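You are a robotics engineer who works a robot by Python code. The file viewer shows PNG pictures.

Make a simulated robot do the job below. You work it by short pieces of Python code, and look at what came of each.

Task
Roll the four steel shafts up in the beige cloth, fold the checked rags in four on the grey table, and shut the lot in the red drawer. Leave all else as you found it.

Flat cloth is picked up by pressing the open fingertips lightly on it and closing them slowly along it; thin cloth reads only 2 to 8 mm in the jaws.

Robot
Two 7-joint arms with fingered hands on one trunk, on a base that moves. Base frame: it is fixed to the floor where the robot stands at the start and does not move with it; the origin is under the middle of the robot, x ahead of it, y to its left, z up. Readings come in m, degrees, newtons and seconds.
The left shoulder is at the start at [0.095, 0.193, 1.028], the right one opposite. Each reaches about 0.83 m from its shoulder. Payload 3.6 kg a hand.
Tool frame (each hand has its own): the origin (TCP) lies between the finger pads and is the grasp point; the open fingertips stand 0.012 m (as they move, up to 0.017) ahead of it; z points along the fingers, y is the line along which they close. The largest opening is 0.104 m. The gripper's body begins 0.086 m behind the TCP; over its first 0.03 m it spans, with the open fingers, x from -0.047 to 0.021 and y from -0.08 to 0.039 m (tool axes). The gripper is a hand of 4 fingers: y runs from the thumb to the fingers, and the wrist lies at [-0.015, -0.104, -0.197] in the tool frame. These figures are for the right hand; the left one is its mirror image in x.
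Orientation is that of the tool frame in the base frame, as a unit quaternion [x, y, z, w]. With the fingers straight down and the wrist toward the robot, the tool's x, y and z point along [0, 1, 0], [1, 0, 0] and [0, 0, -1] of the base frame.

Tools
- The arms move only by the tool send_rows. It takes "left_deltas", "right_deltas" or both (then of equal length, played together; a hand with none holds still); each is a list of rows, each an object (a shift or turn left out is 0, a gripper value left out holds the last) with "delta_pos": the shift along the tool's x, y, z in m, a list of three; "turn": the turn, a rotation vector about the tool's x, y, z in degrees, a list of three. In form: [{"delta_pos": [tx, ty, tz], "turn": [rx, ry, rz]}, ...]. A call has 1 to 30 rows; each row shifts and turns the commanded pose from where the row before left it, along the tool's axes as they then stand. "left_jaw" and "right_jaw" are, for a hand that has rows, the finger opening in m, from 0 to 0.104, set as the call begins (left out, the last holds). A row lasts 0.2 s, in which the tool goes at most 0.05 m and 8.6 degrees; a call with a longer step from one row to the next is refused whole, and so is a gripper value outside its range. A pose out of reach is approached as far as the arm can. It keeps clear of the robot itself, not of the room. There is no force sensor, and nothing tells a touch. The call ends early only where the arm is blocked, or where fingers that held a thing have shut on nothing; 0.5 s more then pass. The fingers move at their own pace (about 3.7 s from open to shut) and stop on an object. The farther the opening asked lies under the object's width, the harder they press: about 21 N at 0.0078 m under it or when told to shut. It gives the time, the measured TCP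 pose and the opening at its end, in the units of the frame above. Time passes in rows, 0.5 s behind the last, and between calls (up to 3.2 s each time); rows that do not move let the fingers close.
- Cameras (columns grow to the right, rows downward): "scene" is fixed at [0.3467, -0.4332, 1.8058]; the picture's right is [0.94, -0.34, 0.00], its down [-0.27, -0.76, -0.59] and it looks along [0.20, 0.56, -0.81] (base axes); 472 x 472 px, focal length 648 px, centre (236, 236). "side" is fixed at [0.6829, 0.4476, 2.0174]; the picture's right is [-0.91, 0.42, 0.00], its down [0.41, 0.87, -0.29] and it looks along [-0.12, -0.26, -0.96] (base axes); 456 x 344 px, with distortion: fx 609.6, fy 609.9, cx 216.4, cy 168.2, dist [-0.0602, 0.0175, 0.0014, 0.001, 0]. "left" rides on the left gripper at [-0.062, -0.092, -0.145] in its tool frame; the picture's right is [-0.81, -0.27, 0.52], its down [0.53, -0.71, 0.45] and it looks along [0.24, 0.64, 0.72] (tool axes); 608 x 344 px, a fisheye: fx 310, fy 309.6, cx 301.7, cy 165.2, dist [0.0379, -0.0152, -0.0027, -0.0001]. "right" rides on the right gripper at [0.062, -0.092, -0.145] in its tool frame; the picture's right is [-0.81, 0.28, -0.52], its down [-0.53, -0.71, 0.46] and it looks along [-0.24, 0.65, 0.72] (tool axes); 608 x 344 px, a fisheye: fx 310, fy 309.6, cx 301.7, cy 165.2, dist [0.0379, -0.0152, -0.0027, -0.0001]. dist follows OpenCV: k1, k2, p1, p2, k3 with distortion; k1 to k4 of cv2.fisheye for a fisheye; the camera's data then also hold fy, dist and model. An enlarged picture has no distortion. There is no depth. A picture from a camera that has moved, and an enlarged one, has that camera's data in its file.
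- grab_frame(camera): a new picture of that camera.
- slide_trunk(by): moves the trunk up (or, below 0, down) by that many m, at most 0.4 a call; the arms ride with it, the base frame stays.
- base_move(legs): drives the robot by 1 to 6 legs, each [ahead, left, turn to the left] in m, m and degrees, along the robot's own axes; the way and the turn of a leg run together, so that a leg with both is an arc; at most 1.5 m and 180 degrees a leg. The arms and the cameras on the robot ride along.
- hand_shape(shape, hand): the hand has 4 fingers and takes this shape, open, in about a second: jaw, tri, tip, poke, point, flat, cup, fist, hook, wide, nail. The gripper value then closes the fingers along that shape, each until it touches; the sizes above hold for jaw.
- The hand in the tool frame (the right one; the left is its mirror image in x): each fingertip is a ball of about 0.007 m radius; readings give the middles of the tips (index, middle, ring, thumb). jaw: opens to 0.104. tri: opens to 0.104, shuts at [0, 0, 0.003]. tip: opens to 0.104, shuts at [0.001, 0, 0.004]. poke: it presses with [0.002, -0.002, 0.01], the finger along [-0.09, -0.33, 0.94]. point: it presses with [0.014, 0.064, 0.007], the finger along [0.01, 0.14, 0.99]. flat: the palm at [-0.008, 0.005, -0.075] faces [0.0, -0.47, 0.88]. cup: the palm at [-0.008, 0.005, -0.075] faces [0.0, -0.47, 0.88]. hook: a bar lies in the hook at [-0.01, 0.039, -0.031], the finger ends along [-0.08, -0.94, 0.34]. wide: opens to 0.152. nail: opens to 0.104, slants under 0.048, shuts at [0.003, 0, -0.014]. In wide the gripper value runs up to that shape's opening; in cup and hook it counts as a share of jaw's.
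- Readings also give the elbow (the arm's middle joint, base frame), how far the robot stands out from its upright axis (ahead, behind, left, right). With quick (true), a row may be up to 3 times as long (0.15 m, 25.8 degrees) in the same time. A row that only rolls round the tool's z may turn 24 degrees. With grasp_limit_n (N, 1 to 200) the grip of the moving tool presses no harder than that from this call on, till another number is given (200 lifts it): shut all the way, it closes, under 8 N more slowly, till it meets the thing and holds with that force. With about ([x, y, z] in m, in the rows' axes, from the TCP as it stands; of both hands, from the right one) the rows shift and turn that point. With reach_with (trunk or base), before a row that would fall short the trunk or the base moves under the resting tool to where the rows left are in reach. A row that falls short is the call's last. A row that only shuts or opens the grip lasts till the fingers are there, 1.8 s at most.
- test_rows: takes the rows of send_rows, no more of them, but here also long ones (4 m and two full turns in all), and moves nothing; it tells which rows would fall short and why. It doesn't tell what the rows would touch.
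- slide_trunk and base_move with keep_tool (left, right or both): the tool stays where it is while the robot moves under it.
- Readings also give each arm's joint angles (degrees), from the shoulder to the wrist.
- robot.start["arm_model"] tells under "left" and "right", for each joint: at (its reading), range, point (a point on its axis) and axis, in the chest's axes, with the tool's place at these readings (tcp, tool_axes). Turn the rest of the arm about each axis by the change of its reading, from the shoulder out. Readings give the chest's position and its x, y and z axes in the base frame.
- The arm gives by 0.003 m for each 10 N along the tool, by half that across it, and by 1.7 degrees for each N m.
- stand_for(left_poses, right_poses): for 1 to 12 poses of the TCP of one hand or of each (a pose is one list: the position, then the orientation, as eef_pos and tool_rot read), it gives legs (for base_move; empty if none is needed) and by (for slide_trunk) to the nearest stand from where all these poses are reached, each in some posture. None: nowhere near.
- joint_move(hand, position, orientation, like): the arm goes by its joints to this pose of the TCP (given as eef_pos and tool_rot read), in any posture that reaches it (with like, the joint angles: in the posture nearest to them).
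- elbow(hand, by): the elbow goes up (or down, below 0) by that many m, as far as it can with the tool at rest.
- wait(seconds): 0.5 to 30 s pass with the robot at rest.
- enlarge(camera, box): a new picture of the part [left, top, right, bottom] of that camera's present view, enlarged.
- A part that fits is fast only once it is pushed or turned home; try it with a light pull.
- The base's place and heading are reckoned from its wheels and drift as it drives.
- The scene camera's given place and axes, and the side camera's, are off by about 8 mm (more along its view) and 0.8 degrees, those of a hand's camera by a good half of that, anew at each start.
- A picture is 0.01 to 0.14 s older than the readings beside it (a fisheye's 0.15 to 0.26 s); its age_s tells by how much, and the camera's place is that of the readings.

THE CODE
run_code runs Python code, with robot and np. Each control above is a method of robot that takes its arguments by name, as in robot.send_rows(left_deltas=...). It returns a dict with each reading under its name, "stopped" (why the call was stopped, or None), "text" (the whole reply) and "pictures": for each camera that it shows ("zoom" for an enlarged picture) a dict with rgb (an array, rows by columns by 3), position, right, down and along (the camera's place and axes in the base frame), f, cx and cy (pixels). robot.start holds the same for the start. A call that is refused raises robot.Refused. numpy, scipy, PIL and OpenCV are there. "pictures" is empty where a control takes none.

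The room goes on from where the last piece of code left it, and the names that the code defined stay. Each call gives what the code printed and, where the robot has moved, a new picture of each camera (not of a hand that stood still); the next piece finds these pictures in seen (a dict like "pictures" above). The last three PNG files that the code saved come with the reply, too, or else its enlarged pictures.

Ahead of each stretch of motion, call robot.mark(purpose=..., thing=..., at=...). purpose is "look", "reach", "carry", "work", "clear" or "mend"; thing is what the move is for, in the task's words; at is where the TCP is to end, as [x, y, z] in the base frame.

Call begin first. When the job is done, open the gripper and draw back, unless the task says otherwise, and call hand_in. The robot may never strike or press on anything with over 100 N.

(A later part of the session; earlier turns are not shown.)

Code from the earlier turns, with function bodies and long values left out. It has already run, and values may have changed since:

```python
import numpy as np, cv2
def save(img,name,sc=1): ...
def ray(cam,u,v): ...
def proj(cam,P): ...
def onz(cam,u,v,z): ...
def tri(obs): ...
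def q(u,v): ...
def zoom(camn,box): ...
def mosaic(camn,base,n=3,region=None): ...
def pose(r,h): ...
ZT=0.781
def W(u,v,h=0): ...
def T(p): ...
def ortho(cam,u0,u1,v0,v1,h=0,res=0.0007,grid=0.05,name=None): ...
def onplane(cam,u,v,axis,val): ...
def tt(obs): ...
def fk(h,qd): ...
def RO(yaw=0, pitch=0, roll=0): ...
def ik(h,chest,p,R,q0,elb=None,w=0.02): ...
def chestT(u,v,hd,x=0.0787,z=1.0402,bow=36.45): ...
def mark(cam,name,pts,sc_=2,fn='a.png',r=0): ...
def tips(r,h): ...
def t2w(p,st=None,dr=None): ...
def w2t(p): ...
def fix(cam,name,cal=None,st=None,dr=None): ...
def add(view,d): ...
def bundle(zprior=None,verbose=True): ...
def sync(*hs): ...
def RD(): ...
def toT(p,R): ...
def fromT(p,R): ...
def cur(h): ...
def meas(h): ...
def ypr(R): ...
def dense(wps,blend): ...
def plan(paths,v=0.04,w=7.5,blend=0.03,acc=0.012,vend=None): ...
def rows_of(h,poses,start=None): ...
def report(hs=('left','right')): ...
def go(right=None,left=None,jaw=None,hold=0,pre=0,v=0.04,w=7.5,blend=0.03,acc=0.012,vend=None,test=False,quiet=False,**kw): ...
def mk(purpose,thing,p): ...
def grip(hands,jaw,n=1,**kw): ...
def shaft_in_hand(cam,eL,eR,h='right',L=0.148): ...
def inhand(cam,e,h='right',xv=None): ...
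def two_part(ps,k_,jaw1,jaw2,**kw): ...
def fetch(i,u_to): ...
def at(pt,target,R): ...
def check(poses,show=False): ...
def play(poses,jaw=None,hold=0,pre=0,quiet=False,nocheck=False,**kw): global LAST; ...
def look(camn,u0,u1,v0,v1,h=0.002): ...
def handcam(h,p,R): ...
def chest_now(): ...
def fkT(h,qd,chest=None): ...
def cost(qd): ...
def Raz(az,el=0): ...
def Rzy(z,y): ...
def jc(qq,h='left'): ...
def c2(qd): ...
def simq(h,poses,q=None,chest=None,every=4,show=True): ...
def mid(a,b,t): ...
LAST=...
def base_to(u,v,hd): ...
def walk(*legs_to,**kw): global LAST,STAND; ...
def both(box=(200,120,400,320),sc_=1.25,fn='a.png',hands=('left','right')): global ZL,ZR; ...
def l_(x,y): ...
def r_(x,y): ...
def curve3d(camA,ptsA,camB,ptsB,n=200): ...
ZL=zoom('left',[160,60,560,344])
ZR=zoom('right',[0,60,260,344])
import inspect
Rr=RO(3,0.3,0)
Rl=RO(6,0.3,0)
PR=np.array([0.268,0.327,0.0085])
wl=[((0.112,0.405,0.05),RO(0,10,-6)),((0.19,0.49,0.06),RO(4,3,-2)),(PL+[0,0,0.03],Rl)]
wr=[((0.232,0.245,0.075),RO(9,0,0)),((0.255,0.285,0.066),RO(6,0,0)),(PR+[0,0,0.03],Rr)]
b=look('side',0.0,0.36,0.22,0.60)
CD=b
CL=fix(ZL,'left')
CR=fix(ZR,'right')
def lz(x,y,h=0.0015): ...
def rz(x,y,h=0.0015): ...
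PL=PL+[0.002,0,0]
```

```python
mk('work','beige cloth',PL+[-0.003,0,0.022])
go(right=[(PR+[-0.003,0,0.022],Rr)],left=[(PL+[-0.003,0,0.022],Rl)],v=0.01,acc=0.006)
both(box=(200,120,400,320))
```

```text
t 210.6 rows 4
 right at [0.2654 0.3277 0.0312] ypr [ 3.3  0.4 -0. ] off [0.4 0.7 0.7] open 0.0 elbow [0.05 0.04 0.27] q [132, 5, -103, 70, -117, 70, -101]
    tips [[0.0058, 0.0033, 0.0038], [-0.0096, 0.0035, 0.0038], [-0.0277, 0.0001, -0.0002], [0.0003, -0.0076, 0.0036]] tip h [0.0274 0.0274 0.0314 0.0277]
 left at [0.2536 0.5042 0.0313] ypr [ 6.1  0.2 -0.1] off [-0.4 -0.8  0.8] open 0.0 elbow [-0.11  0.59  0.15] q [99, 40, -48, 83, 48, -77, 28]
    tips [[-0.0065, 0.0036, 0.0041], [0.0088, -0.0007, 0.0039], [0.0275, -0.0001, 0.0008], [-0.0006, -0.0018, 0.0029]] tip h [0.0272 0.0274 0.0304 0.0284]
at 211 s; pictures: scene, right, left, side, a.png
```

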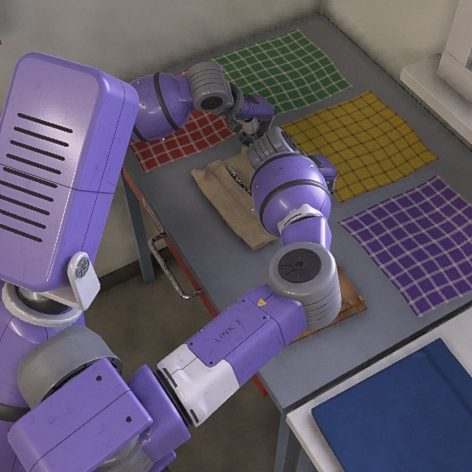

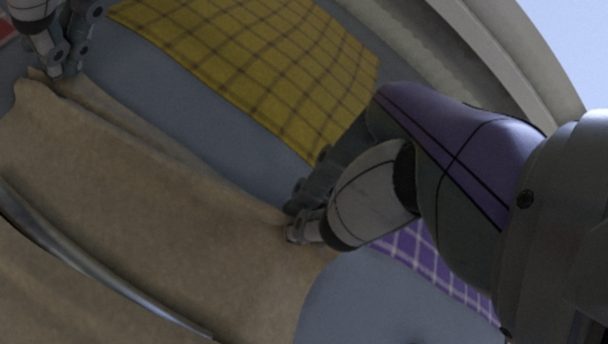

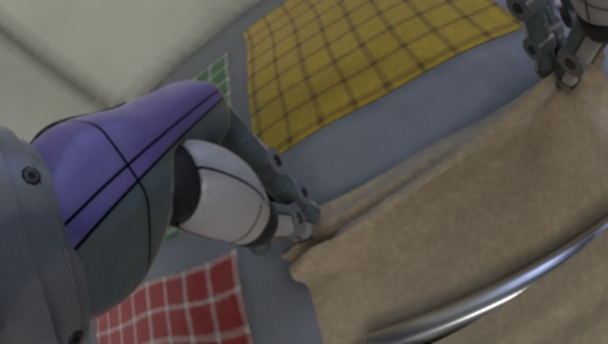

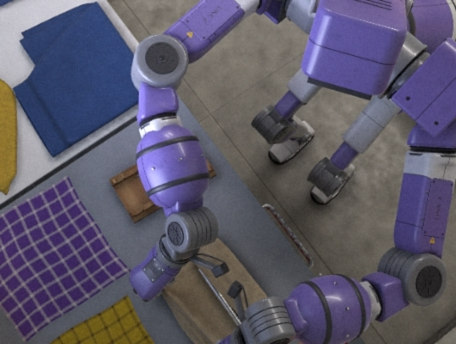

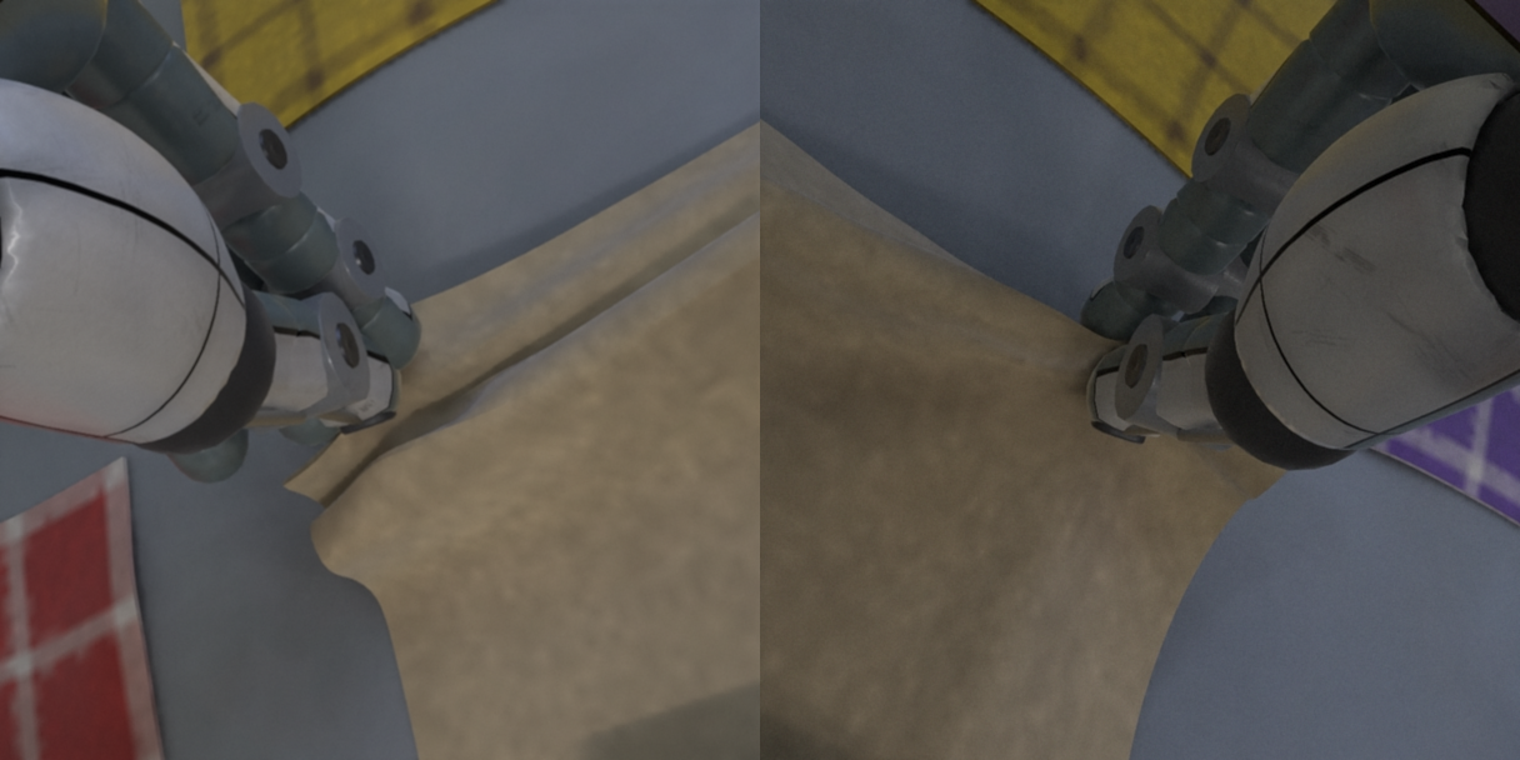

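```python
ZR2=zoom('right',[0,30,150,170]); ZL2=zoom('left',[250,140,420,310])
print(ZR2['rgb'].shape,ZL2['rgb'].shape)
save(ZR2['rgb'],'a.png',1.5); save(ZL2['rgb'],'b.png',1.5)
a=look('scene',0.16,0.33,0.42,0.60); save(a['rgb'],'c.png',1.6); CS=a
```

```text
(608, 608, 3) (608, 608, 3)
at 217 s; pictures: a.png, b.png, c.png
```

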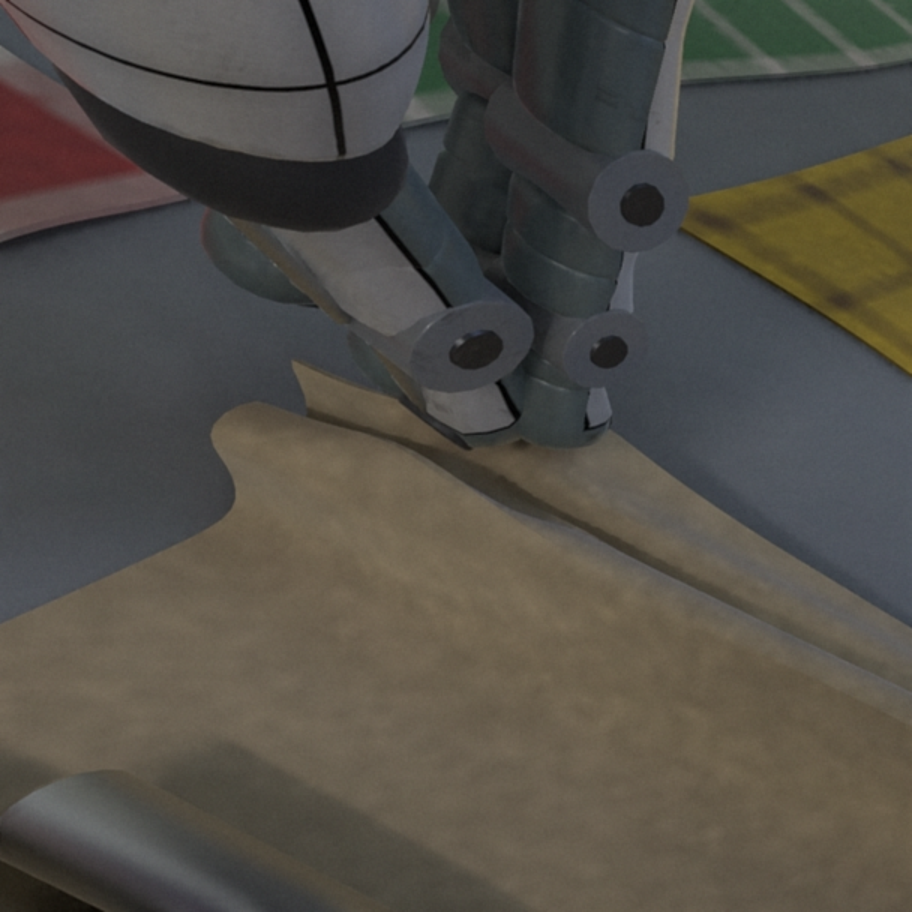

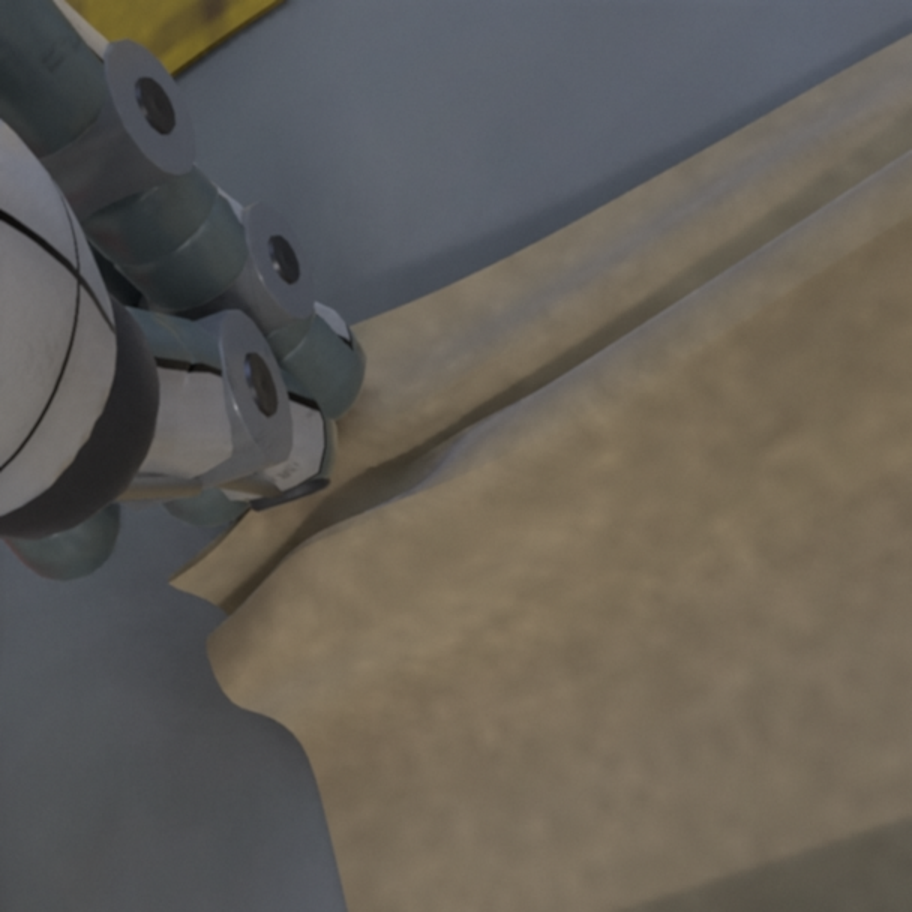

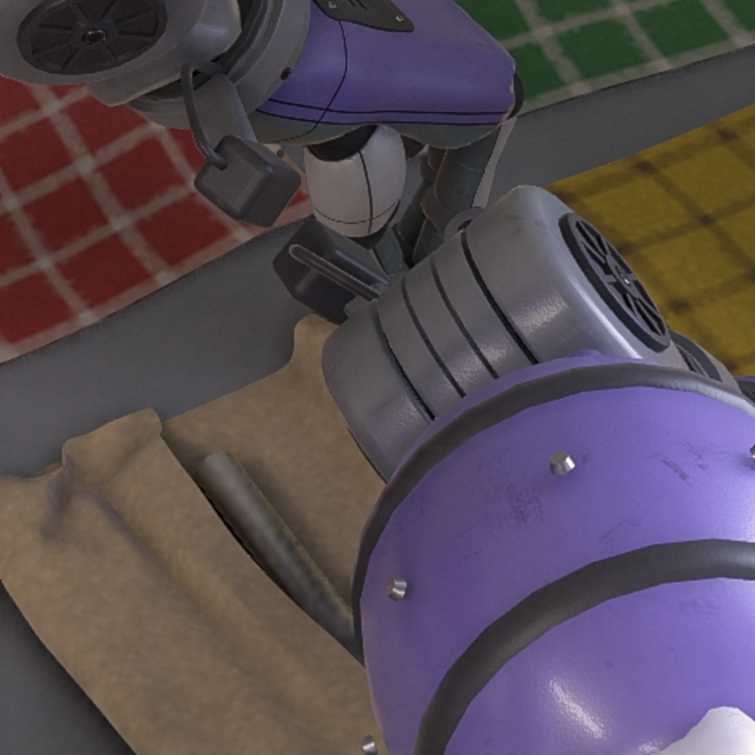

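```python
CR2=fix(ZR2,'right'); CL2=fix(ZL2,'left')
def t2(r,l): return tt([(CR2,r[0]/1.5,r[1]/1.5),(CL2,l[0]/1.5,l[1]/1.5)])
print('corner',t2((292,361),(170,583)))
print('valley',t2((307,415),(225,610)))
print('hump',t2((225,412),(207,652)),t2((212,437),(222,692)))
print('foot',t2((232,513),(297,740)))
```

```text
corner (array([0.2448, 0.527 , 0.0176]), [0.0003, 0.0003])
valley (array([0.2417, 0.5239, 0.0105]), [0.0003, 0.0003])
hump (array([0.2332, 0.5228, 0.0182]), [0.0008, 0.0008]) (array([0.2315, 0.5264, 0.0102]), [0.0004, 0.0004])
foot (array([ 0.2272,  0.5244, -0.003 ]), [0.0001, 0.0001])
at 217 s; pictures: none, as the robot has not moved
```

```python
s15=lambda L:[(x/1.5,y/1.5) for x,y in L]
print('edge'); curve3d(CR2,s15([(292,361),(350,382),(400,400),(612,430),(690,482),(760,530),(900,620)]),CL2,s15([(170,583),(210,548),(248,512),(290,420),(350,325),(420,298),(480,270),(560,230),(640,185),(900,42)]))
print('crest'); curve3d(CR2,s15([(260,403),(330,425),(400,446),(460,483),(520,513),(600,541),(700,590),(900,688)]),CL2,s15([(212,635),(260,585),(300,545),(350,518),(410,490),(470,428),(520,402),(640,325),(900,162)]))
for nm,c,pts in(('R',CR2,[(232,513),(100,580)]),('L',CL2,[(297,740),(330,830)])):
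    print(nm,[T(onz(c,x/1.5,y/1.5,ZT+0.0015)) for x,y in pts])
```

```text
edge
[0.2419 0.5211 0.0244] [0.0, 0.0] 6
[0.2432 0.5133 0.0263] [0.0, 0.0] 30
[0.247  0.5107 0.0228] [0.0, 0.0] 46
[0.2176 0.4404 0.0981] [0.0, 0.0] 180
[0.2249 0.4399 0.0863] [0.0, 0.0] 182
[0.2368 0.4416 0.0668] [0.0, 0.0] 182
[0.2554 0.431  0.0376] [0.0, 0.0] 192
crest
[0.2348 0.5189 0.0218] [0.0, 0.0] 3
[0.2381 0.5127 0.0208] [0.0, 0.0] 25
[0.2345 0.4945 0.0353] [0.0, 0.0] 69
[0.2388 0.4924 0.0262] [0.0, 0.0] 89
[0.2438 0.4894 0.0181] [0.0, 0.0] 107
[0.2408 0.4715 0.0312] [0.0, 0.0] 151
[0.2426 0.4564 0.0322] [0.0, 0.0] 175
[0.2531 0.4272 0.021 ] [0.0003, 0.0003] 199
R [array([0.2257, 0.521 , 0.0015]), array([0.2081, 0.5196, 0.0015])]
L [array([0.2259, 0.5221, 0.0015]), array([0.2147, 0.5201, 0.0015])]
at 217 s; pictures: none, as the robot has not moved
```

```python
for h in(0.003,0.01,0.018):
    print(h,'edgeL',[np.round(T(onz(CL2,x/1.5,y/1.5,ZT+h))[:2],3) for x,y in[(248,512),(350,325),(480,270),(640,185)]],'edgeR',np.round(T(onz(CR2,612/1.5,430/1.5,ZT+h))[:2],3),
      'crest',[np.round(T(onz(CL2,x/1.5,y/1.5,ZT+h))[:2],3) for x,y in[(300,545),(410,490),(520,402)]])
print('shadow',[np.round(T(onz(CL2,x/1.5,y/1.5,ZT))[:2],3) for x,y in[(380,295),(500,240),(640,170)]])
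```

```text
0.003 edgeL [array([0.256, 0.522]), array([0.276, 0.5  ]), array([0.274, 0.48 ]), array([0.275, 0.456])] edgeR [0.276 0.505] crest [array([0.249, 0.515]), array([0.249, 0.498]), array([0.254, 0.48 ])]
0.01 edgeL [array([0.253, 0.518]), array([0.271, 0.497]), array([0.27 , 0.478]), array([0.271, 0.455])] edgeR [0.272 0.5  ] crest [array([0.246, 0.512]), array([0.246, 0.495]), array([0.251, 0.478])]
0.018 edgeL [array([0.249, 0.514]), array([0.266, 0.494]), array([0.265, 0.476]), array([0.266, 0.454])] edgeR [0.267 0.495] crest [array([0.242, 0.508]), array([0.243, 0.492]), array([0.247, 0.476])]
shadow [array([0.28 , 0.496]), array([0.279, 0.477]), array([0.279, 0.455])]
at 217 s; pictures: none, as the robot has not moved
```

```python
PL=np.array([0.2505,0.501,0.0095]); Rl=RO(5,0,0)
mk('mend','far edge of the beige cloth',PL)
go(left=[(PL+[0,0,0.02],Rl),(PL,Rl)],jaw=0.051,pre=6,v=0.008,acc=0.005,blend=0.005)
both(box=(200,120,400,320),hands=('left',),fn='b.png')
ZR2=zoom('right',[0,30,150,170]); save(ZR2['rgb'],'a.png',1.25)
```

```text
t 220.3 rows 11
 left at [0.2504 0.5005 0.0118] ypr [ 4.8 -0.3 -0.4] off [-0.1 -0.5  2.3] open 0.0489 elbow [-0.12  0.59  0.13] q [96, 40, -47, 84, 47, -74, 27]
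    tips [[-0.0057, 0.0315, 0.0033], [0.0109, 0.0318, 0.0039], [0.0287, 0.0325, 0.0005], [0.0001, -0.0324, 0.0029]] tip h [0.0087 0.008  0.0113 0.0087]
at 222 s; pictures: scene, left, side, b.png, a.png
```

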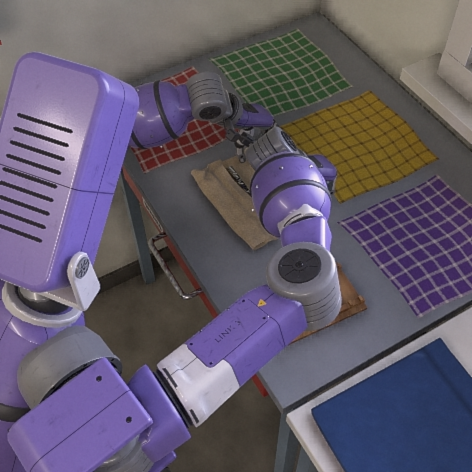

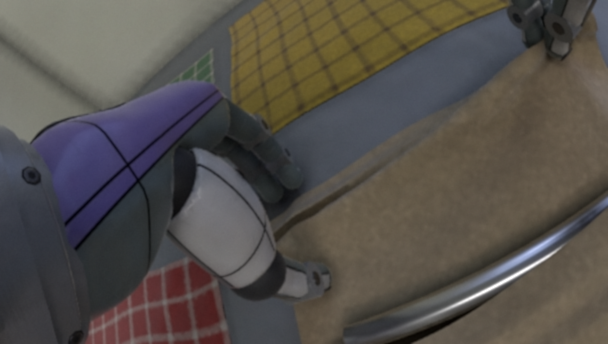

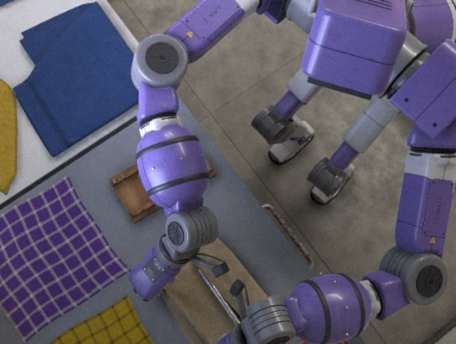

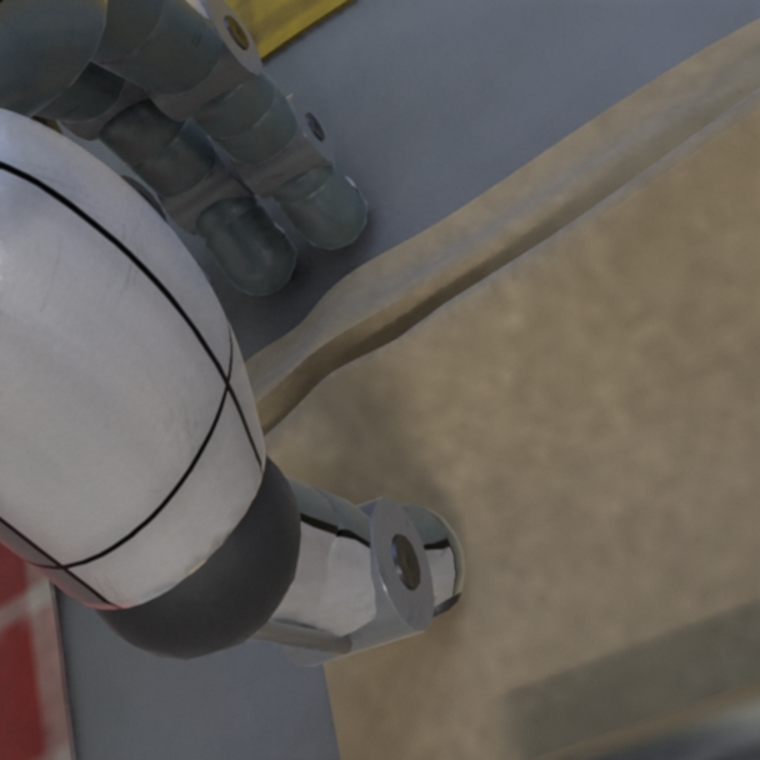

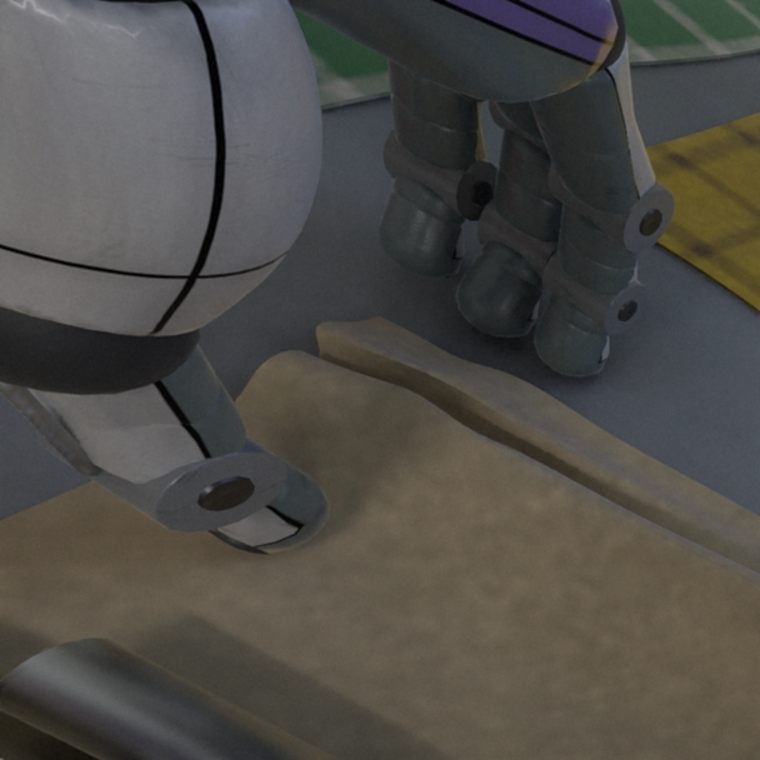

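```python
grip(['left'],0.0,n=1,grasp_limit_n=20)
mk('work','beige cloth',PL+[0,0,0.02])
go(left=[(PL+[-0.002,0,0.021],Rl)],v=0.01,acc=0.006)
both(box=(200,120,400,320),hands=('left',),fn='b.png')
ZR2=zoom('right',[0,30,150,170]); save(ZR2['rgb'],'a.png',1.25)
```

```text
t 228.2 rows 1
 left at [0.2497 0.5    0.0128] ypr [ 4.8  0.  -0.2] off [-0.8 -1.   3.3] open 0.0 elbow [-0.12  0.59  0.14] q [96, 40, -48, 84, 47, -74, 27]
    tips [[-0.0066, 0.0014, 0.0026], [0.012, -0.0016, 0.0025], [0.0278, -0.0004, 0.0004], [-0.0005, -0.0097, 0.0038]] tip h [0.0102 0.0103 0.0123 0.009 ]
t 229.7 rows 4
 left at [0.2478 0.5001 0.031 ] ypr [4.8 0.  0. ] off [-0.7 -0.9  0.5] open 0.0 elbow [-0.12  0.59  0.15] q [98, 41, -48, 86, 49, -76, 28]
    tips [[-0.0066, 0.0014, 0.0026], [0.012, -0.0016, 0.0025], [0.0278, -0.0004, 0.0004], [-0.0005, -0.0097, 0.0038]] tip h [0.0284 0.0285 0.0306 0.0272]
at 231 s; pictures: scene, left, side, b.png, a.png
```

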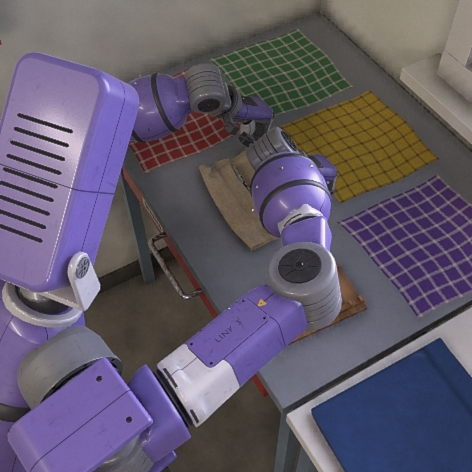

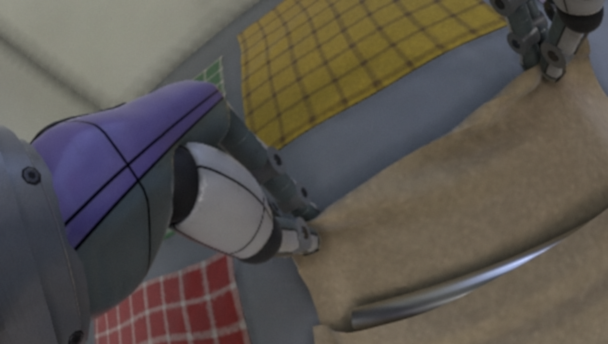

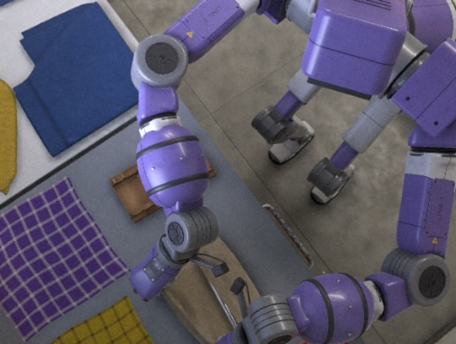

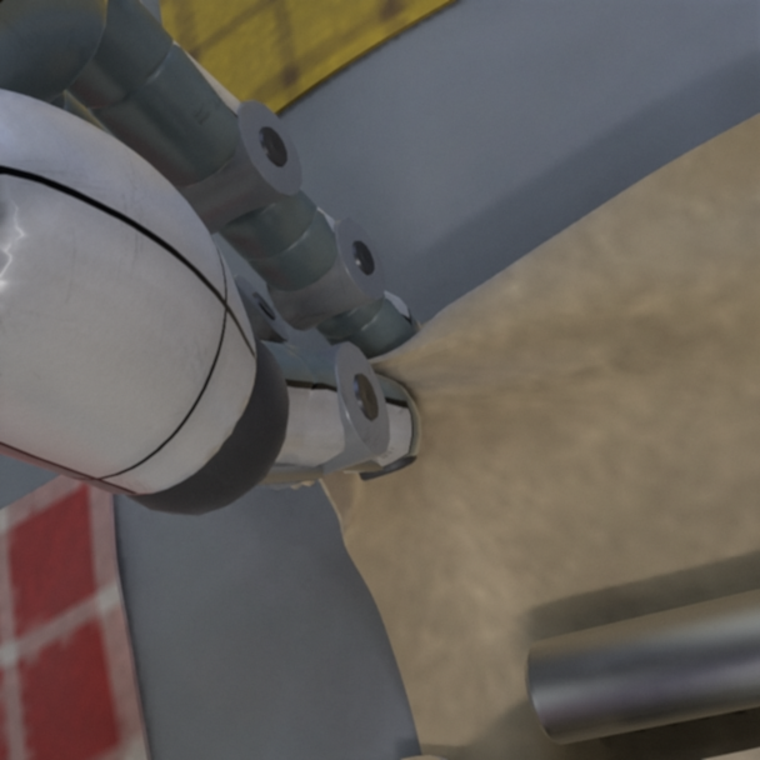

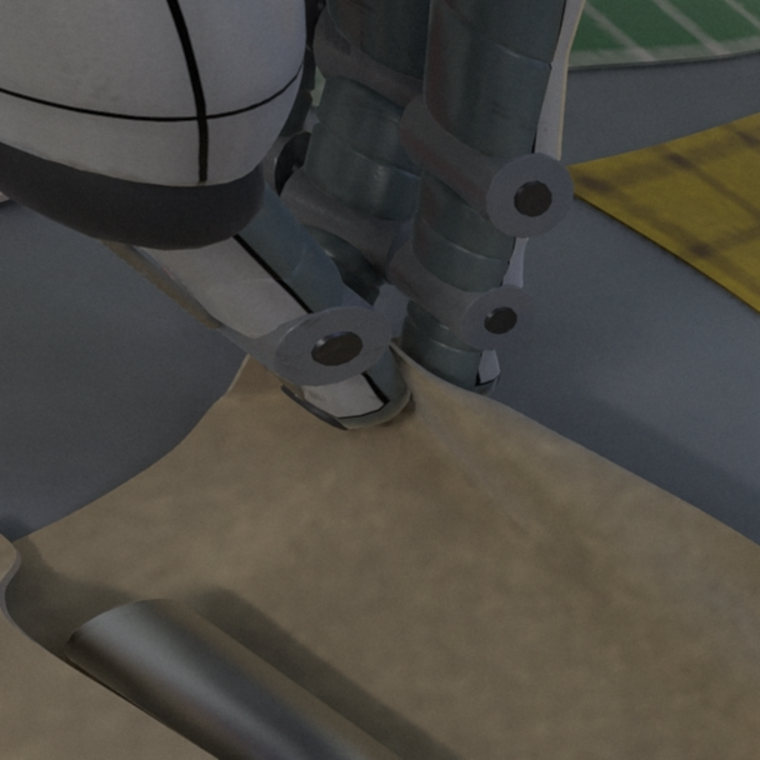

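```python
def shot(u0=0.04,u1=0.36,v0=0.24,v1=0.60,h=0.004,res=0.0006,fn='a.png'):
    global CS,CD
    CS=look('scene',u0,u1,v0,v1); CD=look('side',u0,u1,v0,v1)
    save(np.hstack([ortho(CD,u0,u1,v0,v1,h,res),ortho(CS,u0,u1,v0,v1,h,res)]),fn)
def hands(u0=0.04,u1=0.36,v0=0.24,v1=0.60,h=0.004,res=0.0006,fn='b.png'):
    global FL_,FR_
    FL_=fix(robot.grab_frame(camera='left')['pictures']['left'],'left'); FR_=fix(robot.grab_frame(camera='right')['pictures']['right'],'right')
    save(np.hstack([ortho(FL_,u0,u1,v0,v1,h,res),ortho(FR_,u0,u1,v0,v1,h,res)]),fn)
shot(h=0.008); hands(h=0.008)
```

```text
at 236 s; pictures: a.png, b.png
```

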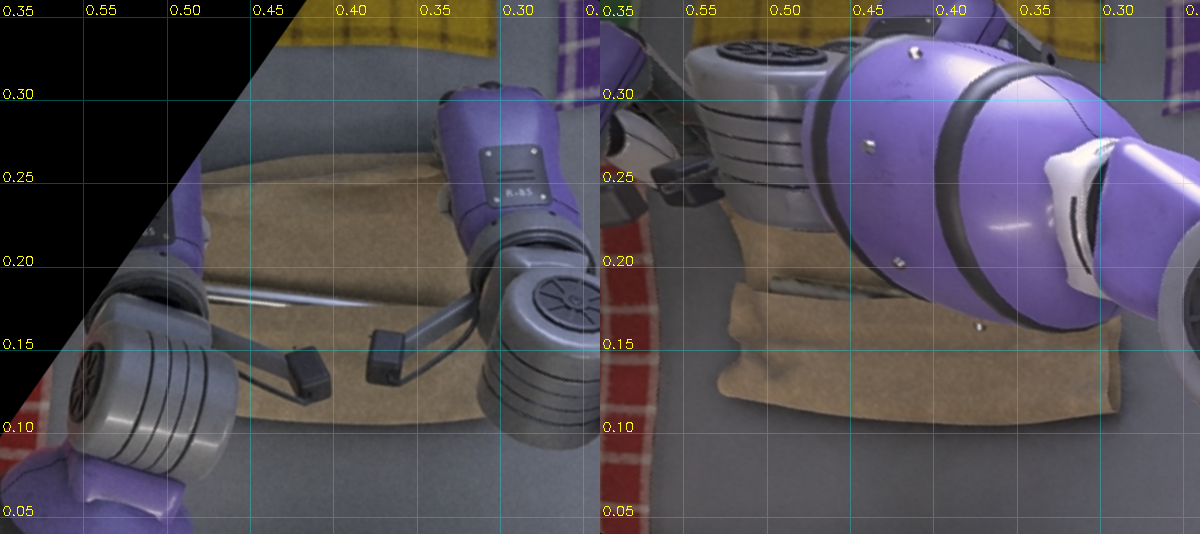

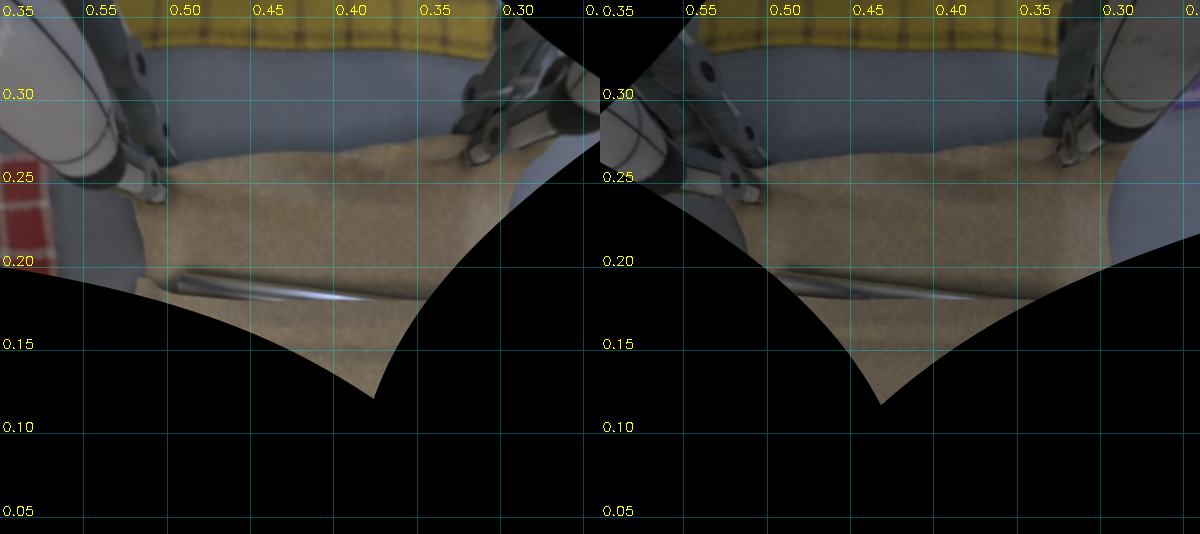

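```python
ar=[(0.245,0.058),(0.21,0.08),(0.17,0.085),(0.13,0.072),(0.10,0.05)]
al=[(0.235,0.045),(0.212,0.057),(0.185,0.060),(0.155,0.056),(0.128,0.045)]
mk('work','beige cloth',(0.128,0.50,0.045))
go(right=[((u,0.327-0.003*i/4,h),RO(3-1.5*i,0,0)) for i,(u,h) in enumerate(ar)],left=[((u,0.501-0.001*i/4,h),RO(5-1.5*i,0,0)) for i,(u,h) in enumerate(al)],v=0.018,acc=0.006)
shot(0.0,0.28,h=0.012); hands(0.0,0.28,h=0.012)
```

```text
t 239.8 rows 14
 right at [0.1002 0.3242 0.0503] ypr [-2.7  0.  -0.2] off [0.2 0.2 0.3] open 0.0 elbow [0.05 0.04 0.31] q [139, 6, -102, 106, -115, 90, -67]
    tips [[0.0058, 0.0033, 0.0038], [-0.0099, 0.0036, 0.0042], [-0.0277, 0.0001, -0.0002], [-0.0006, -0.0078, 0.0037]] tip h [0.0465 0.0461 0.0506 0.0466]
 left at [0.1276 0.4998 0.0452] ypr [-0.9  0.2  0. ] off [-0.4 -0.2  0.2] open 0.0 elbow [-0.21  0.65  0.15] q [87, 60, -41, 115, 58, -79, 33]
    tips [[-0.0066, 0.0014, 0.0026], [0.012, -0.0016, 0.0025], [0.0278, -0.0004, 0.0004], [-0.0005, -0.0097, 0.0038]] tip h [0.0426 0.0427 0.0448 0.0414]
at 242 s; pictures: scene, right, left, side, a.png, b.png
```

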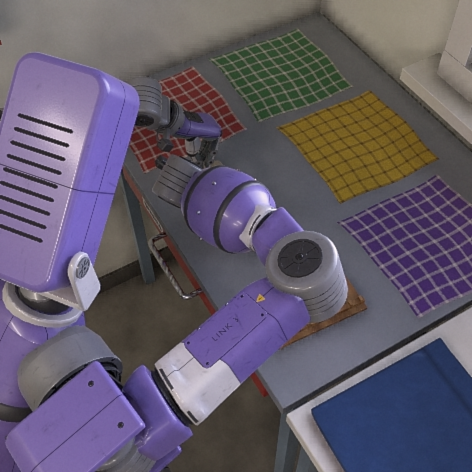

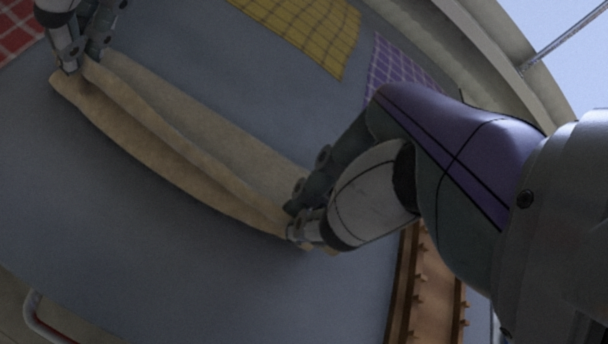

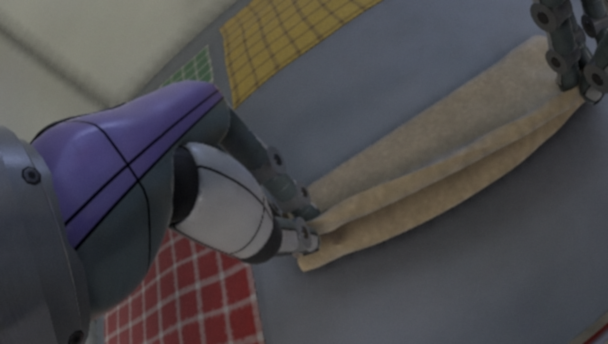

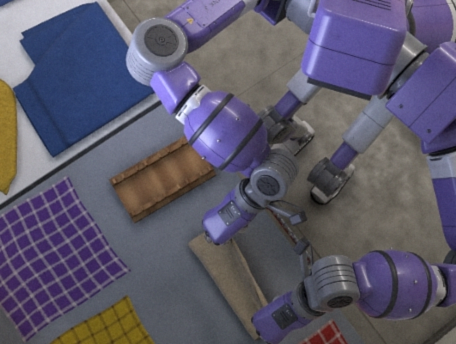

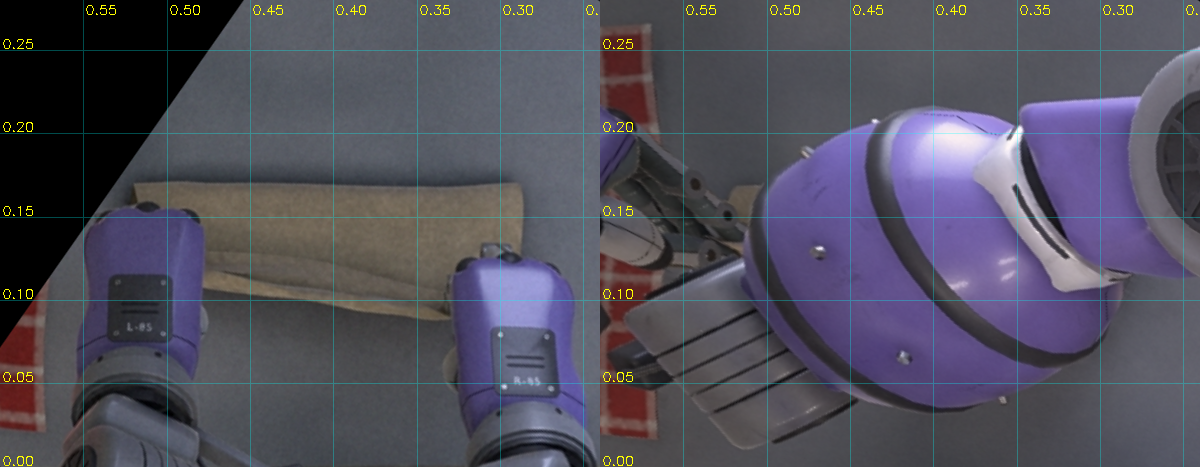

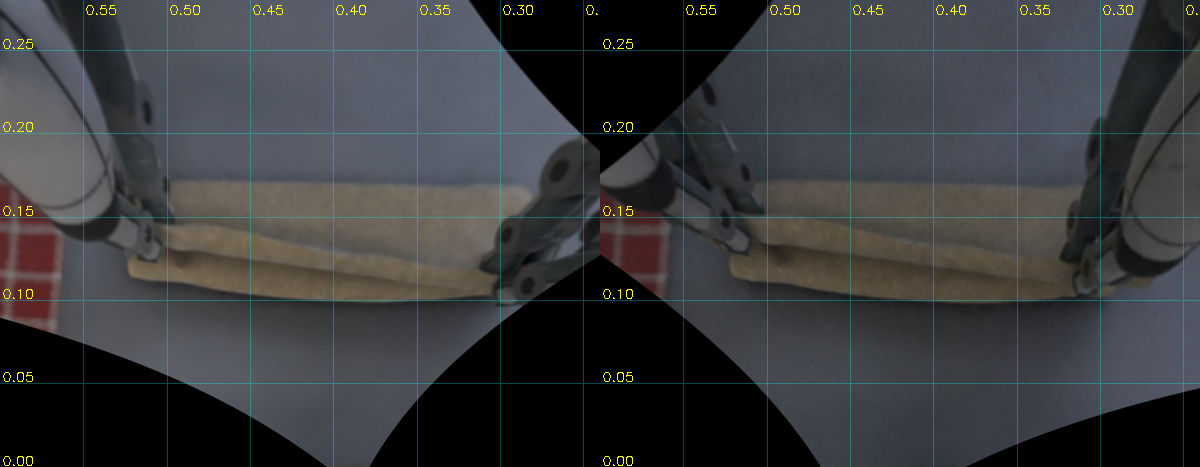

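```python
mk('work','beige cloth',(0.100,0.50,0.028))
go(right=[((0.082,0.324,0.036),RO(-3,0,0)),((0.074,0.324,0.022),RO(-3,0,0))],left=[((0.110,0.50,0.037),RO(-1,0,0)),((0.100,0.50,0.030),RO(-1,0,0))],v=0.012,acc=0.006)
shot(0.0,0.22,h=0.012); hands(0.0,0.22,h=0.012); both(fn='c.png')
```

```text
t 243.9 rows 6
 right at [0.074  0.3248 0.0226] ypr [-2.7  0.1 -0.1] off [-0.   0.8  0.6] open 0.0 elbow [0.05 0.05 0.3 ] q [137, 4, -104, 109, -118, 91, -61]
    tips [[0.0058, 0.0033, 0.0038], [-0.0099, 0.0036, 0.0042], [-0.0277, 0.0001, -0.0002], [-0.0006, -0.0078, 0.0037]] tip h [0.0188 0.0184 0.0228 0.0189]
 left at [0.0999 0.4998 0.0303] ypr [-0.9  0.2  0. ] off [-0.1 -0.2  0.3] open 0.0 elbow [-0.24  0.66  0.16] q [82, 66, -41, 121, 57, -75, 37]
    tips [[-0.0066, 0.0014, 0.0026], [0.012, -0.0016, 0.0025], [0.0278, -0.0004, 0.0004], [-0.0005, -0.0097, 0.0038]] tip h [0.0277 0.0278 0.0299 0.0265]
at 246 s; pictures: scene, right, left, side, a.png, b.png, c.png
```

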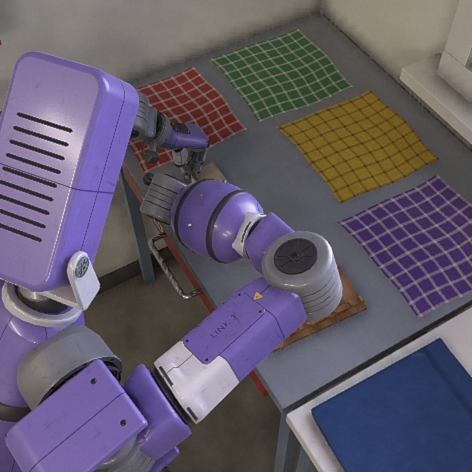

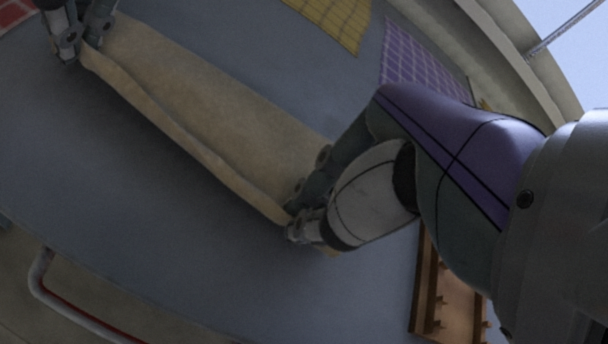

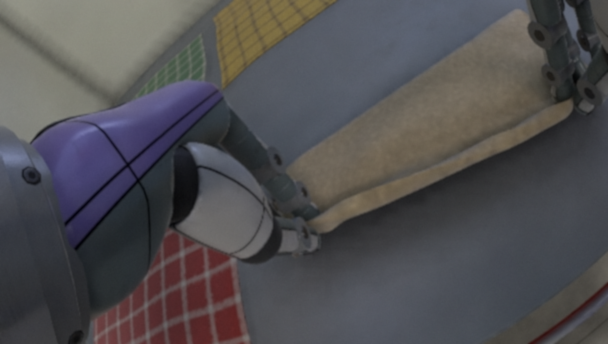

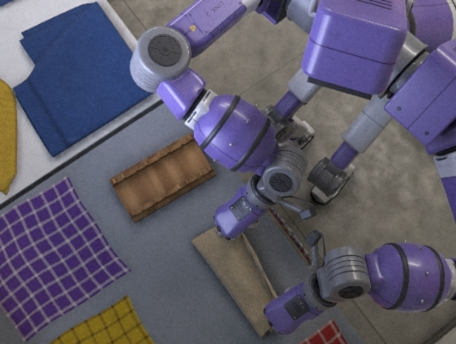

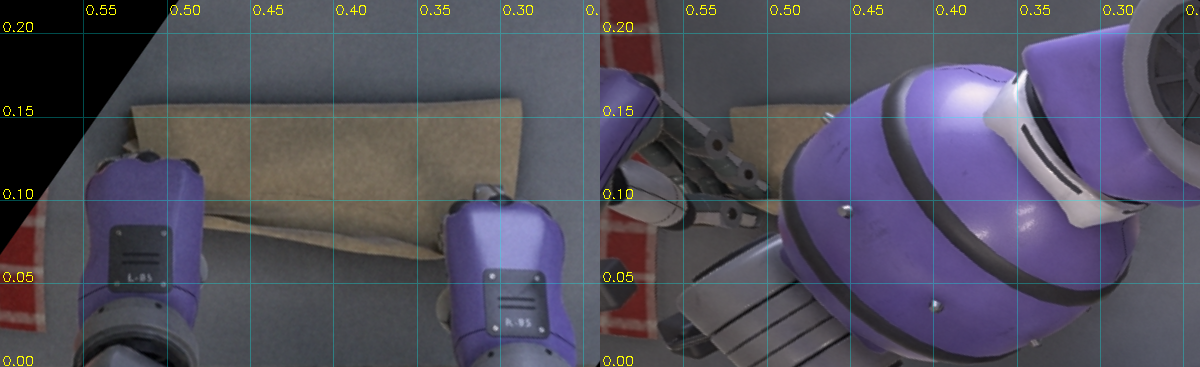

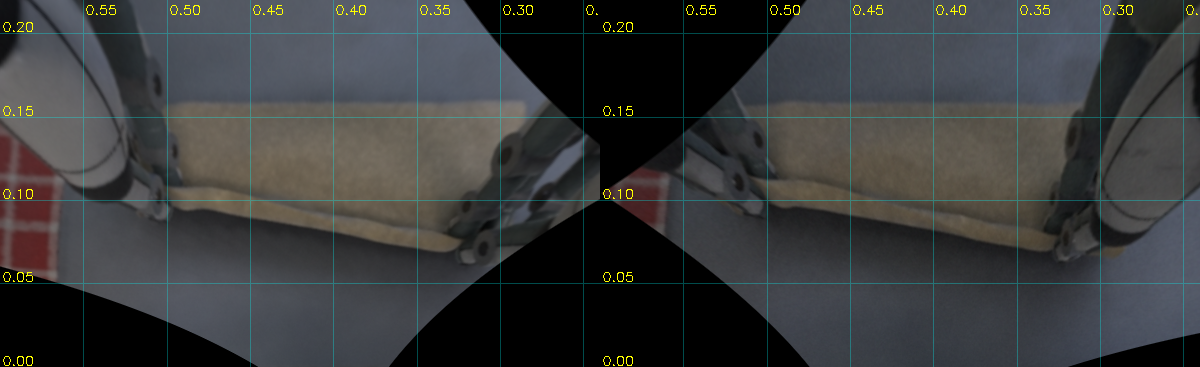

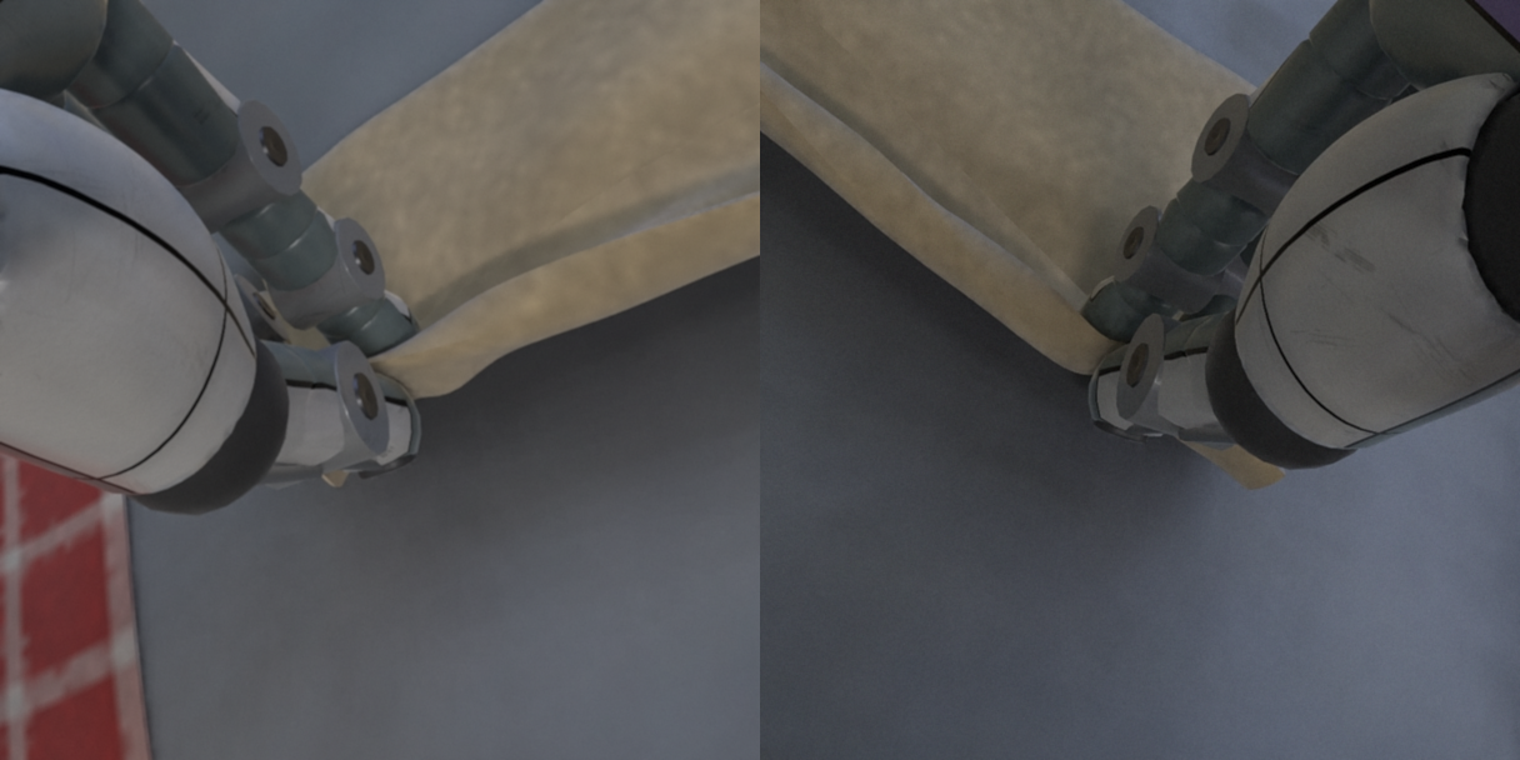

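```python
mk('work','beige cloth',(0.086,0.50,0.034))
go(right=[((0.064,0.324,0.026),RO(-3,6,0))],left=[((0.084,0.50,0.035),RO(-1,6,0))],jaw=0.03,pre=2,v=0.004,w=1.6,acc=0.004,hold=0)
shot(0.0,0.22,h=0.012); hands(0.0,0.22,h=0.008); both(fn='c.png')
```

```text
t 248.3 rows 8
 right at [0.0639 0.3243 0.0271] ypr [-3.2  5.8 -0.1] off [-0.1  0.3  1.1] open 0.0299 elbow [0.05 0.04 0.29] q [136, 5, -101, 108, -112, 91, -64]
    tips [[0.0051, 0.022, 0.0042], [-0.0114, 0.0226, 0.0037], [-0.0266, 0.0218, 0.0003], [0.0003, -0.0232, 0.0028]] tip h [0.0207 0.0212 0.0246 0.0266]
 left at [0.0835 0.4995 0.0354] ypr [-0.9  5.9  0.1] off [-0.5 -0.5  0.4] open 0.0294 elbow [-0.23  0.66  0.16] q [85, 65, -41, 120, 62, -81, 36]
    tips [[-0.0062, 0.0227, 0.0042], [0.0105, 0.0224, 0.0037], [0.0279, 0.021, -0.0003], [-0.0001, -0.0232, 0.0031]] tip h [0.0289 0.0294 0.0336 0.0347]
at 248 s; pictures: scene, right, left, side, a.png, b.png, c.png
```

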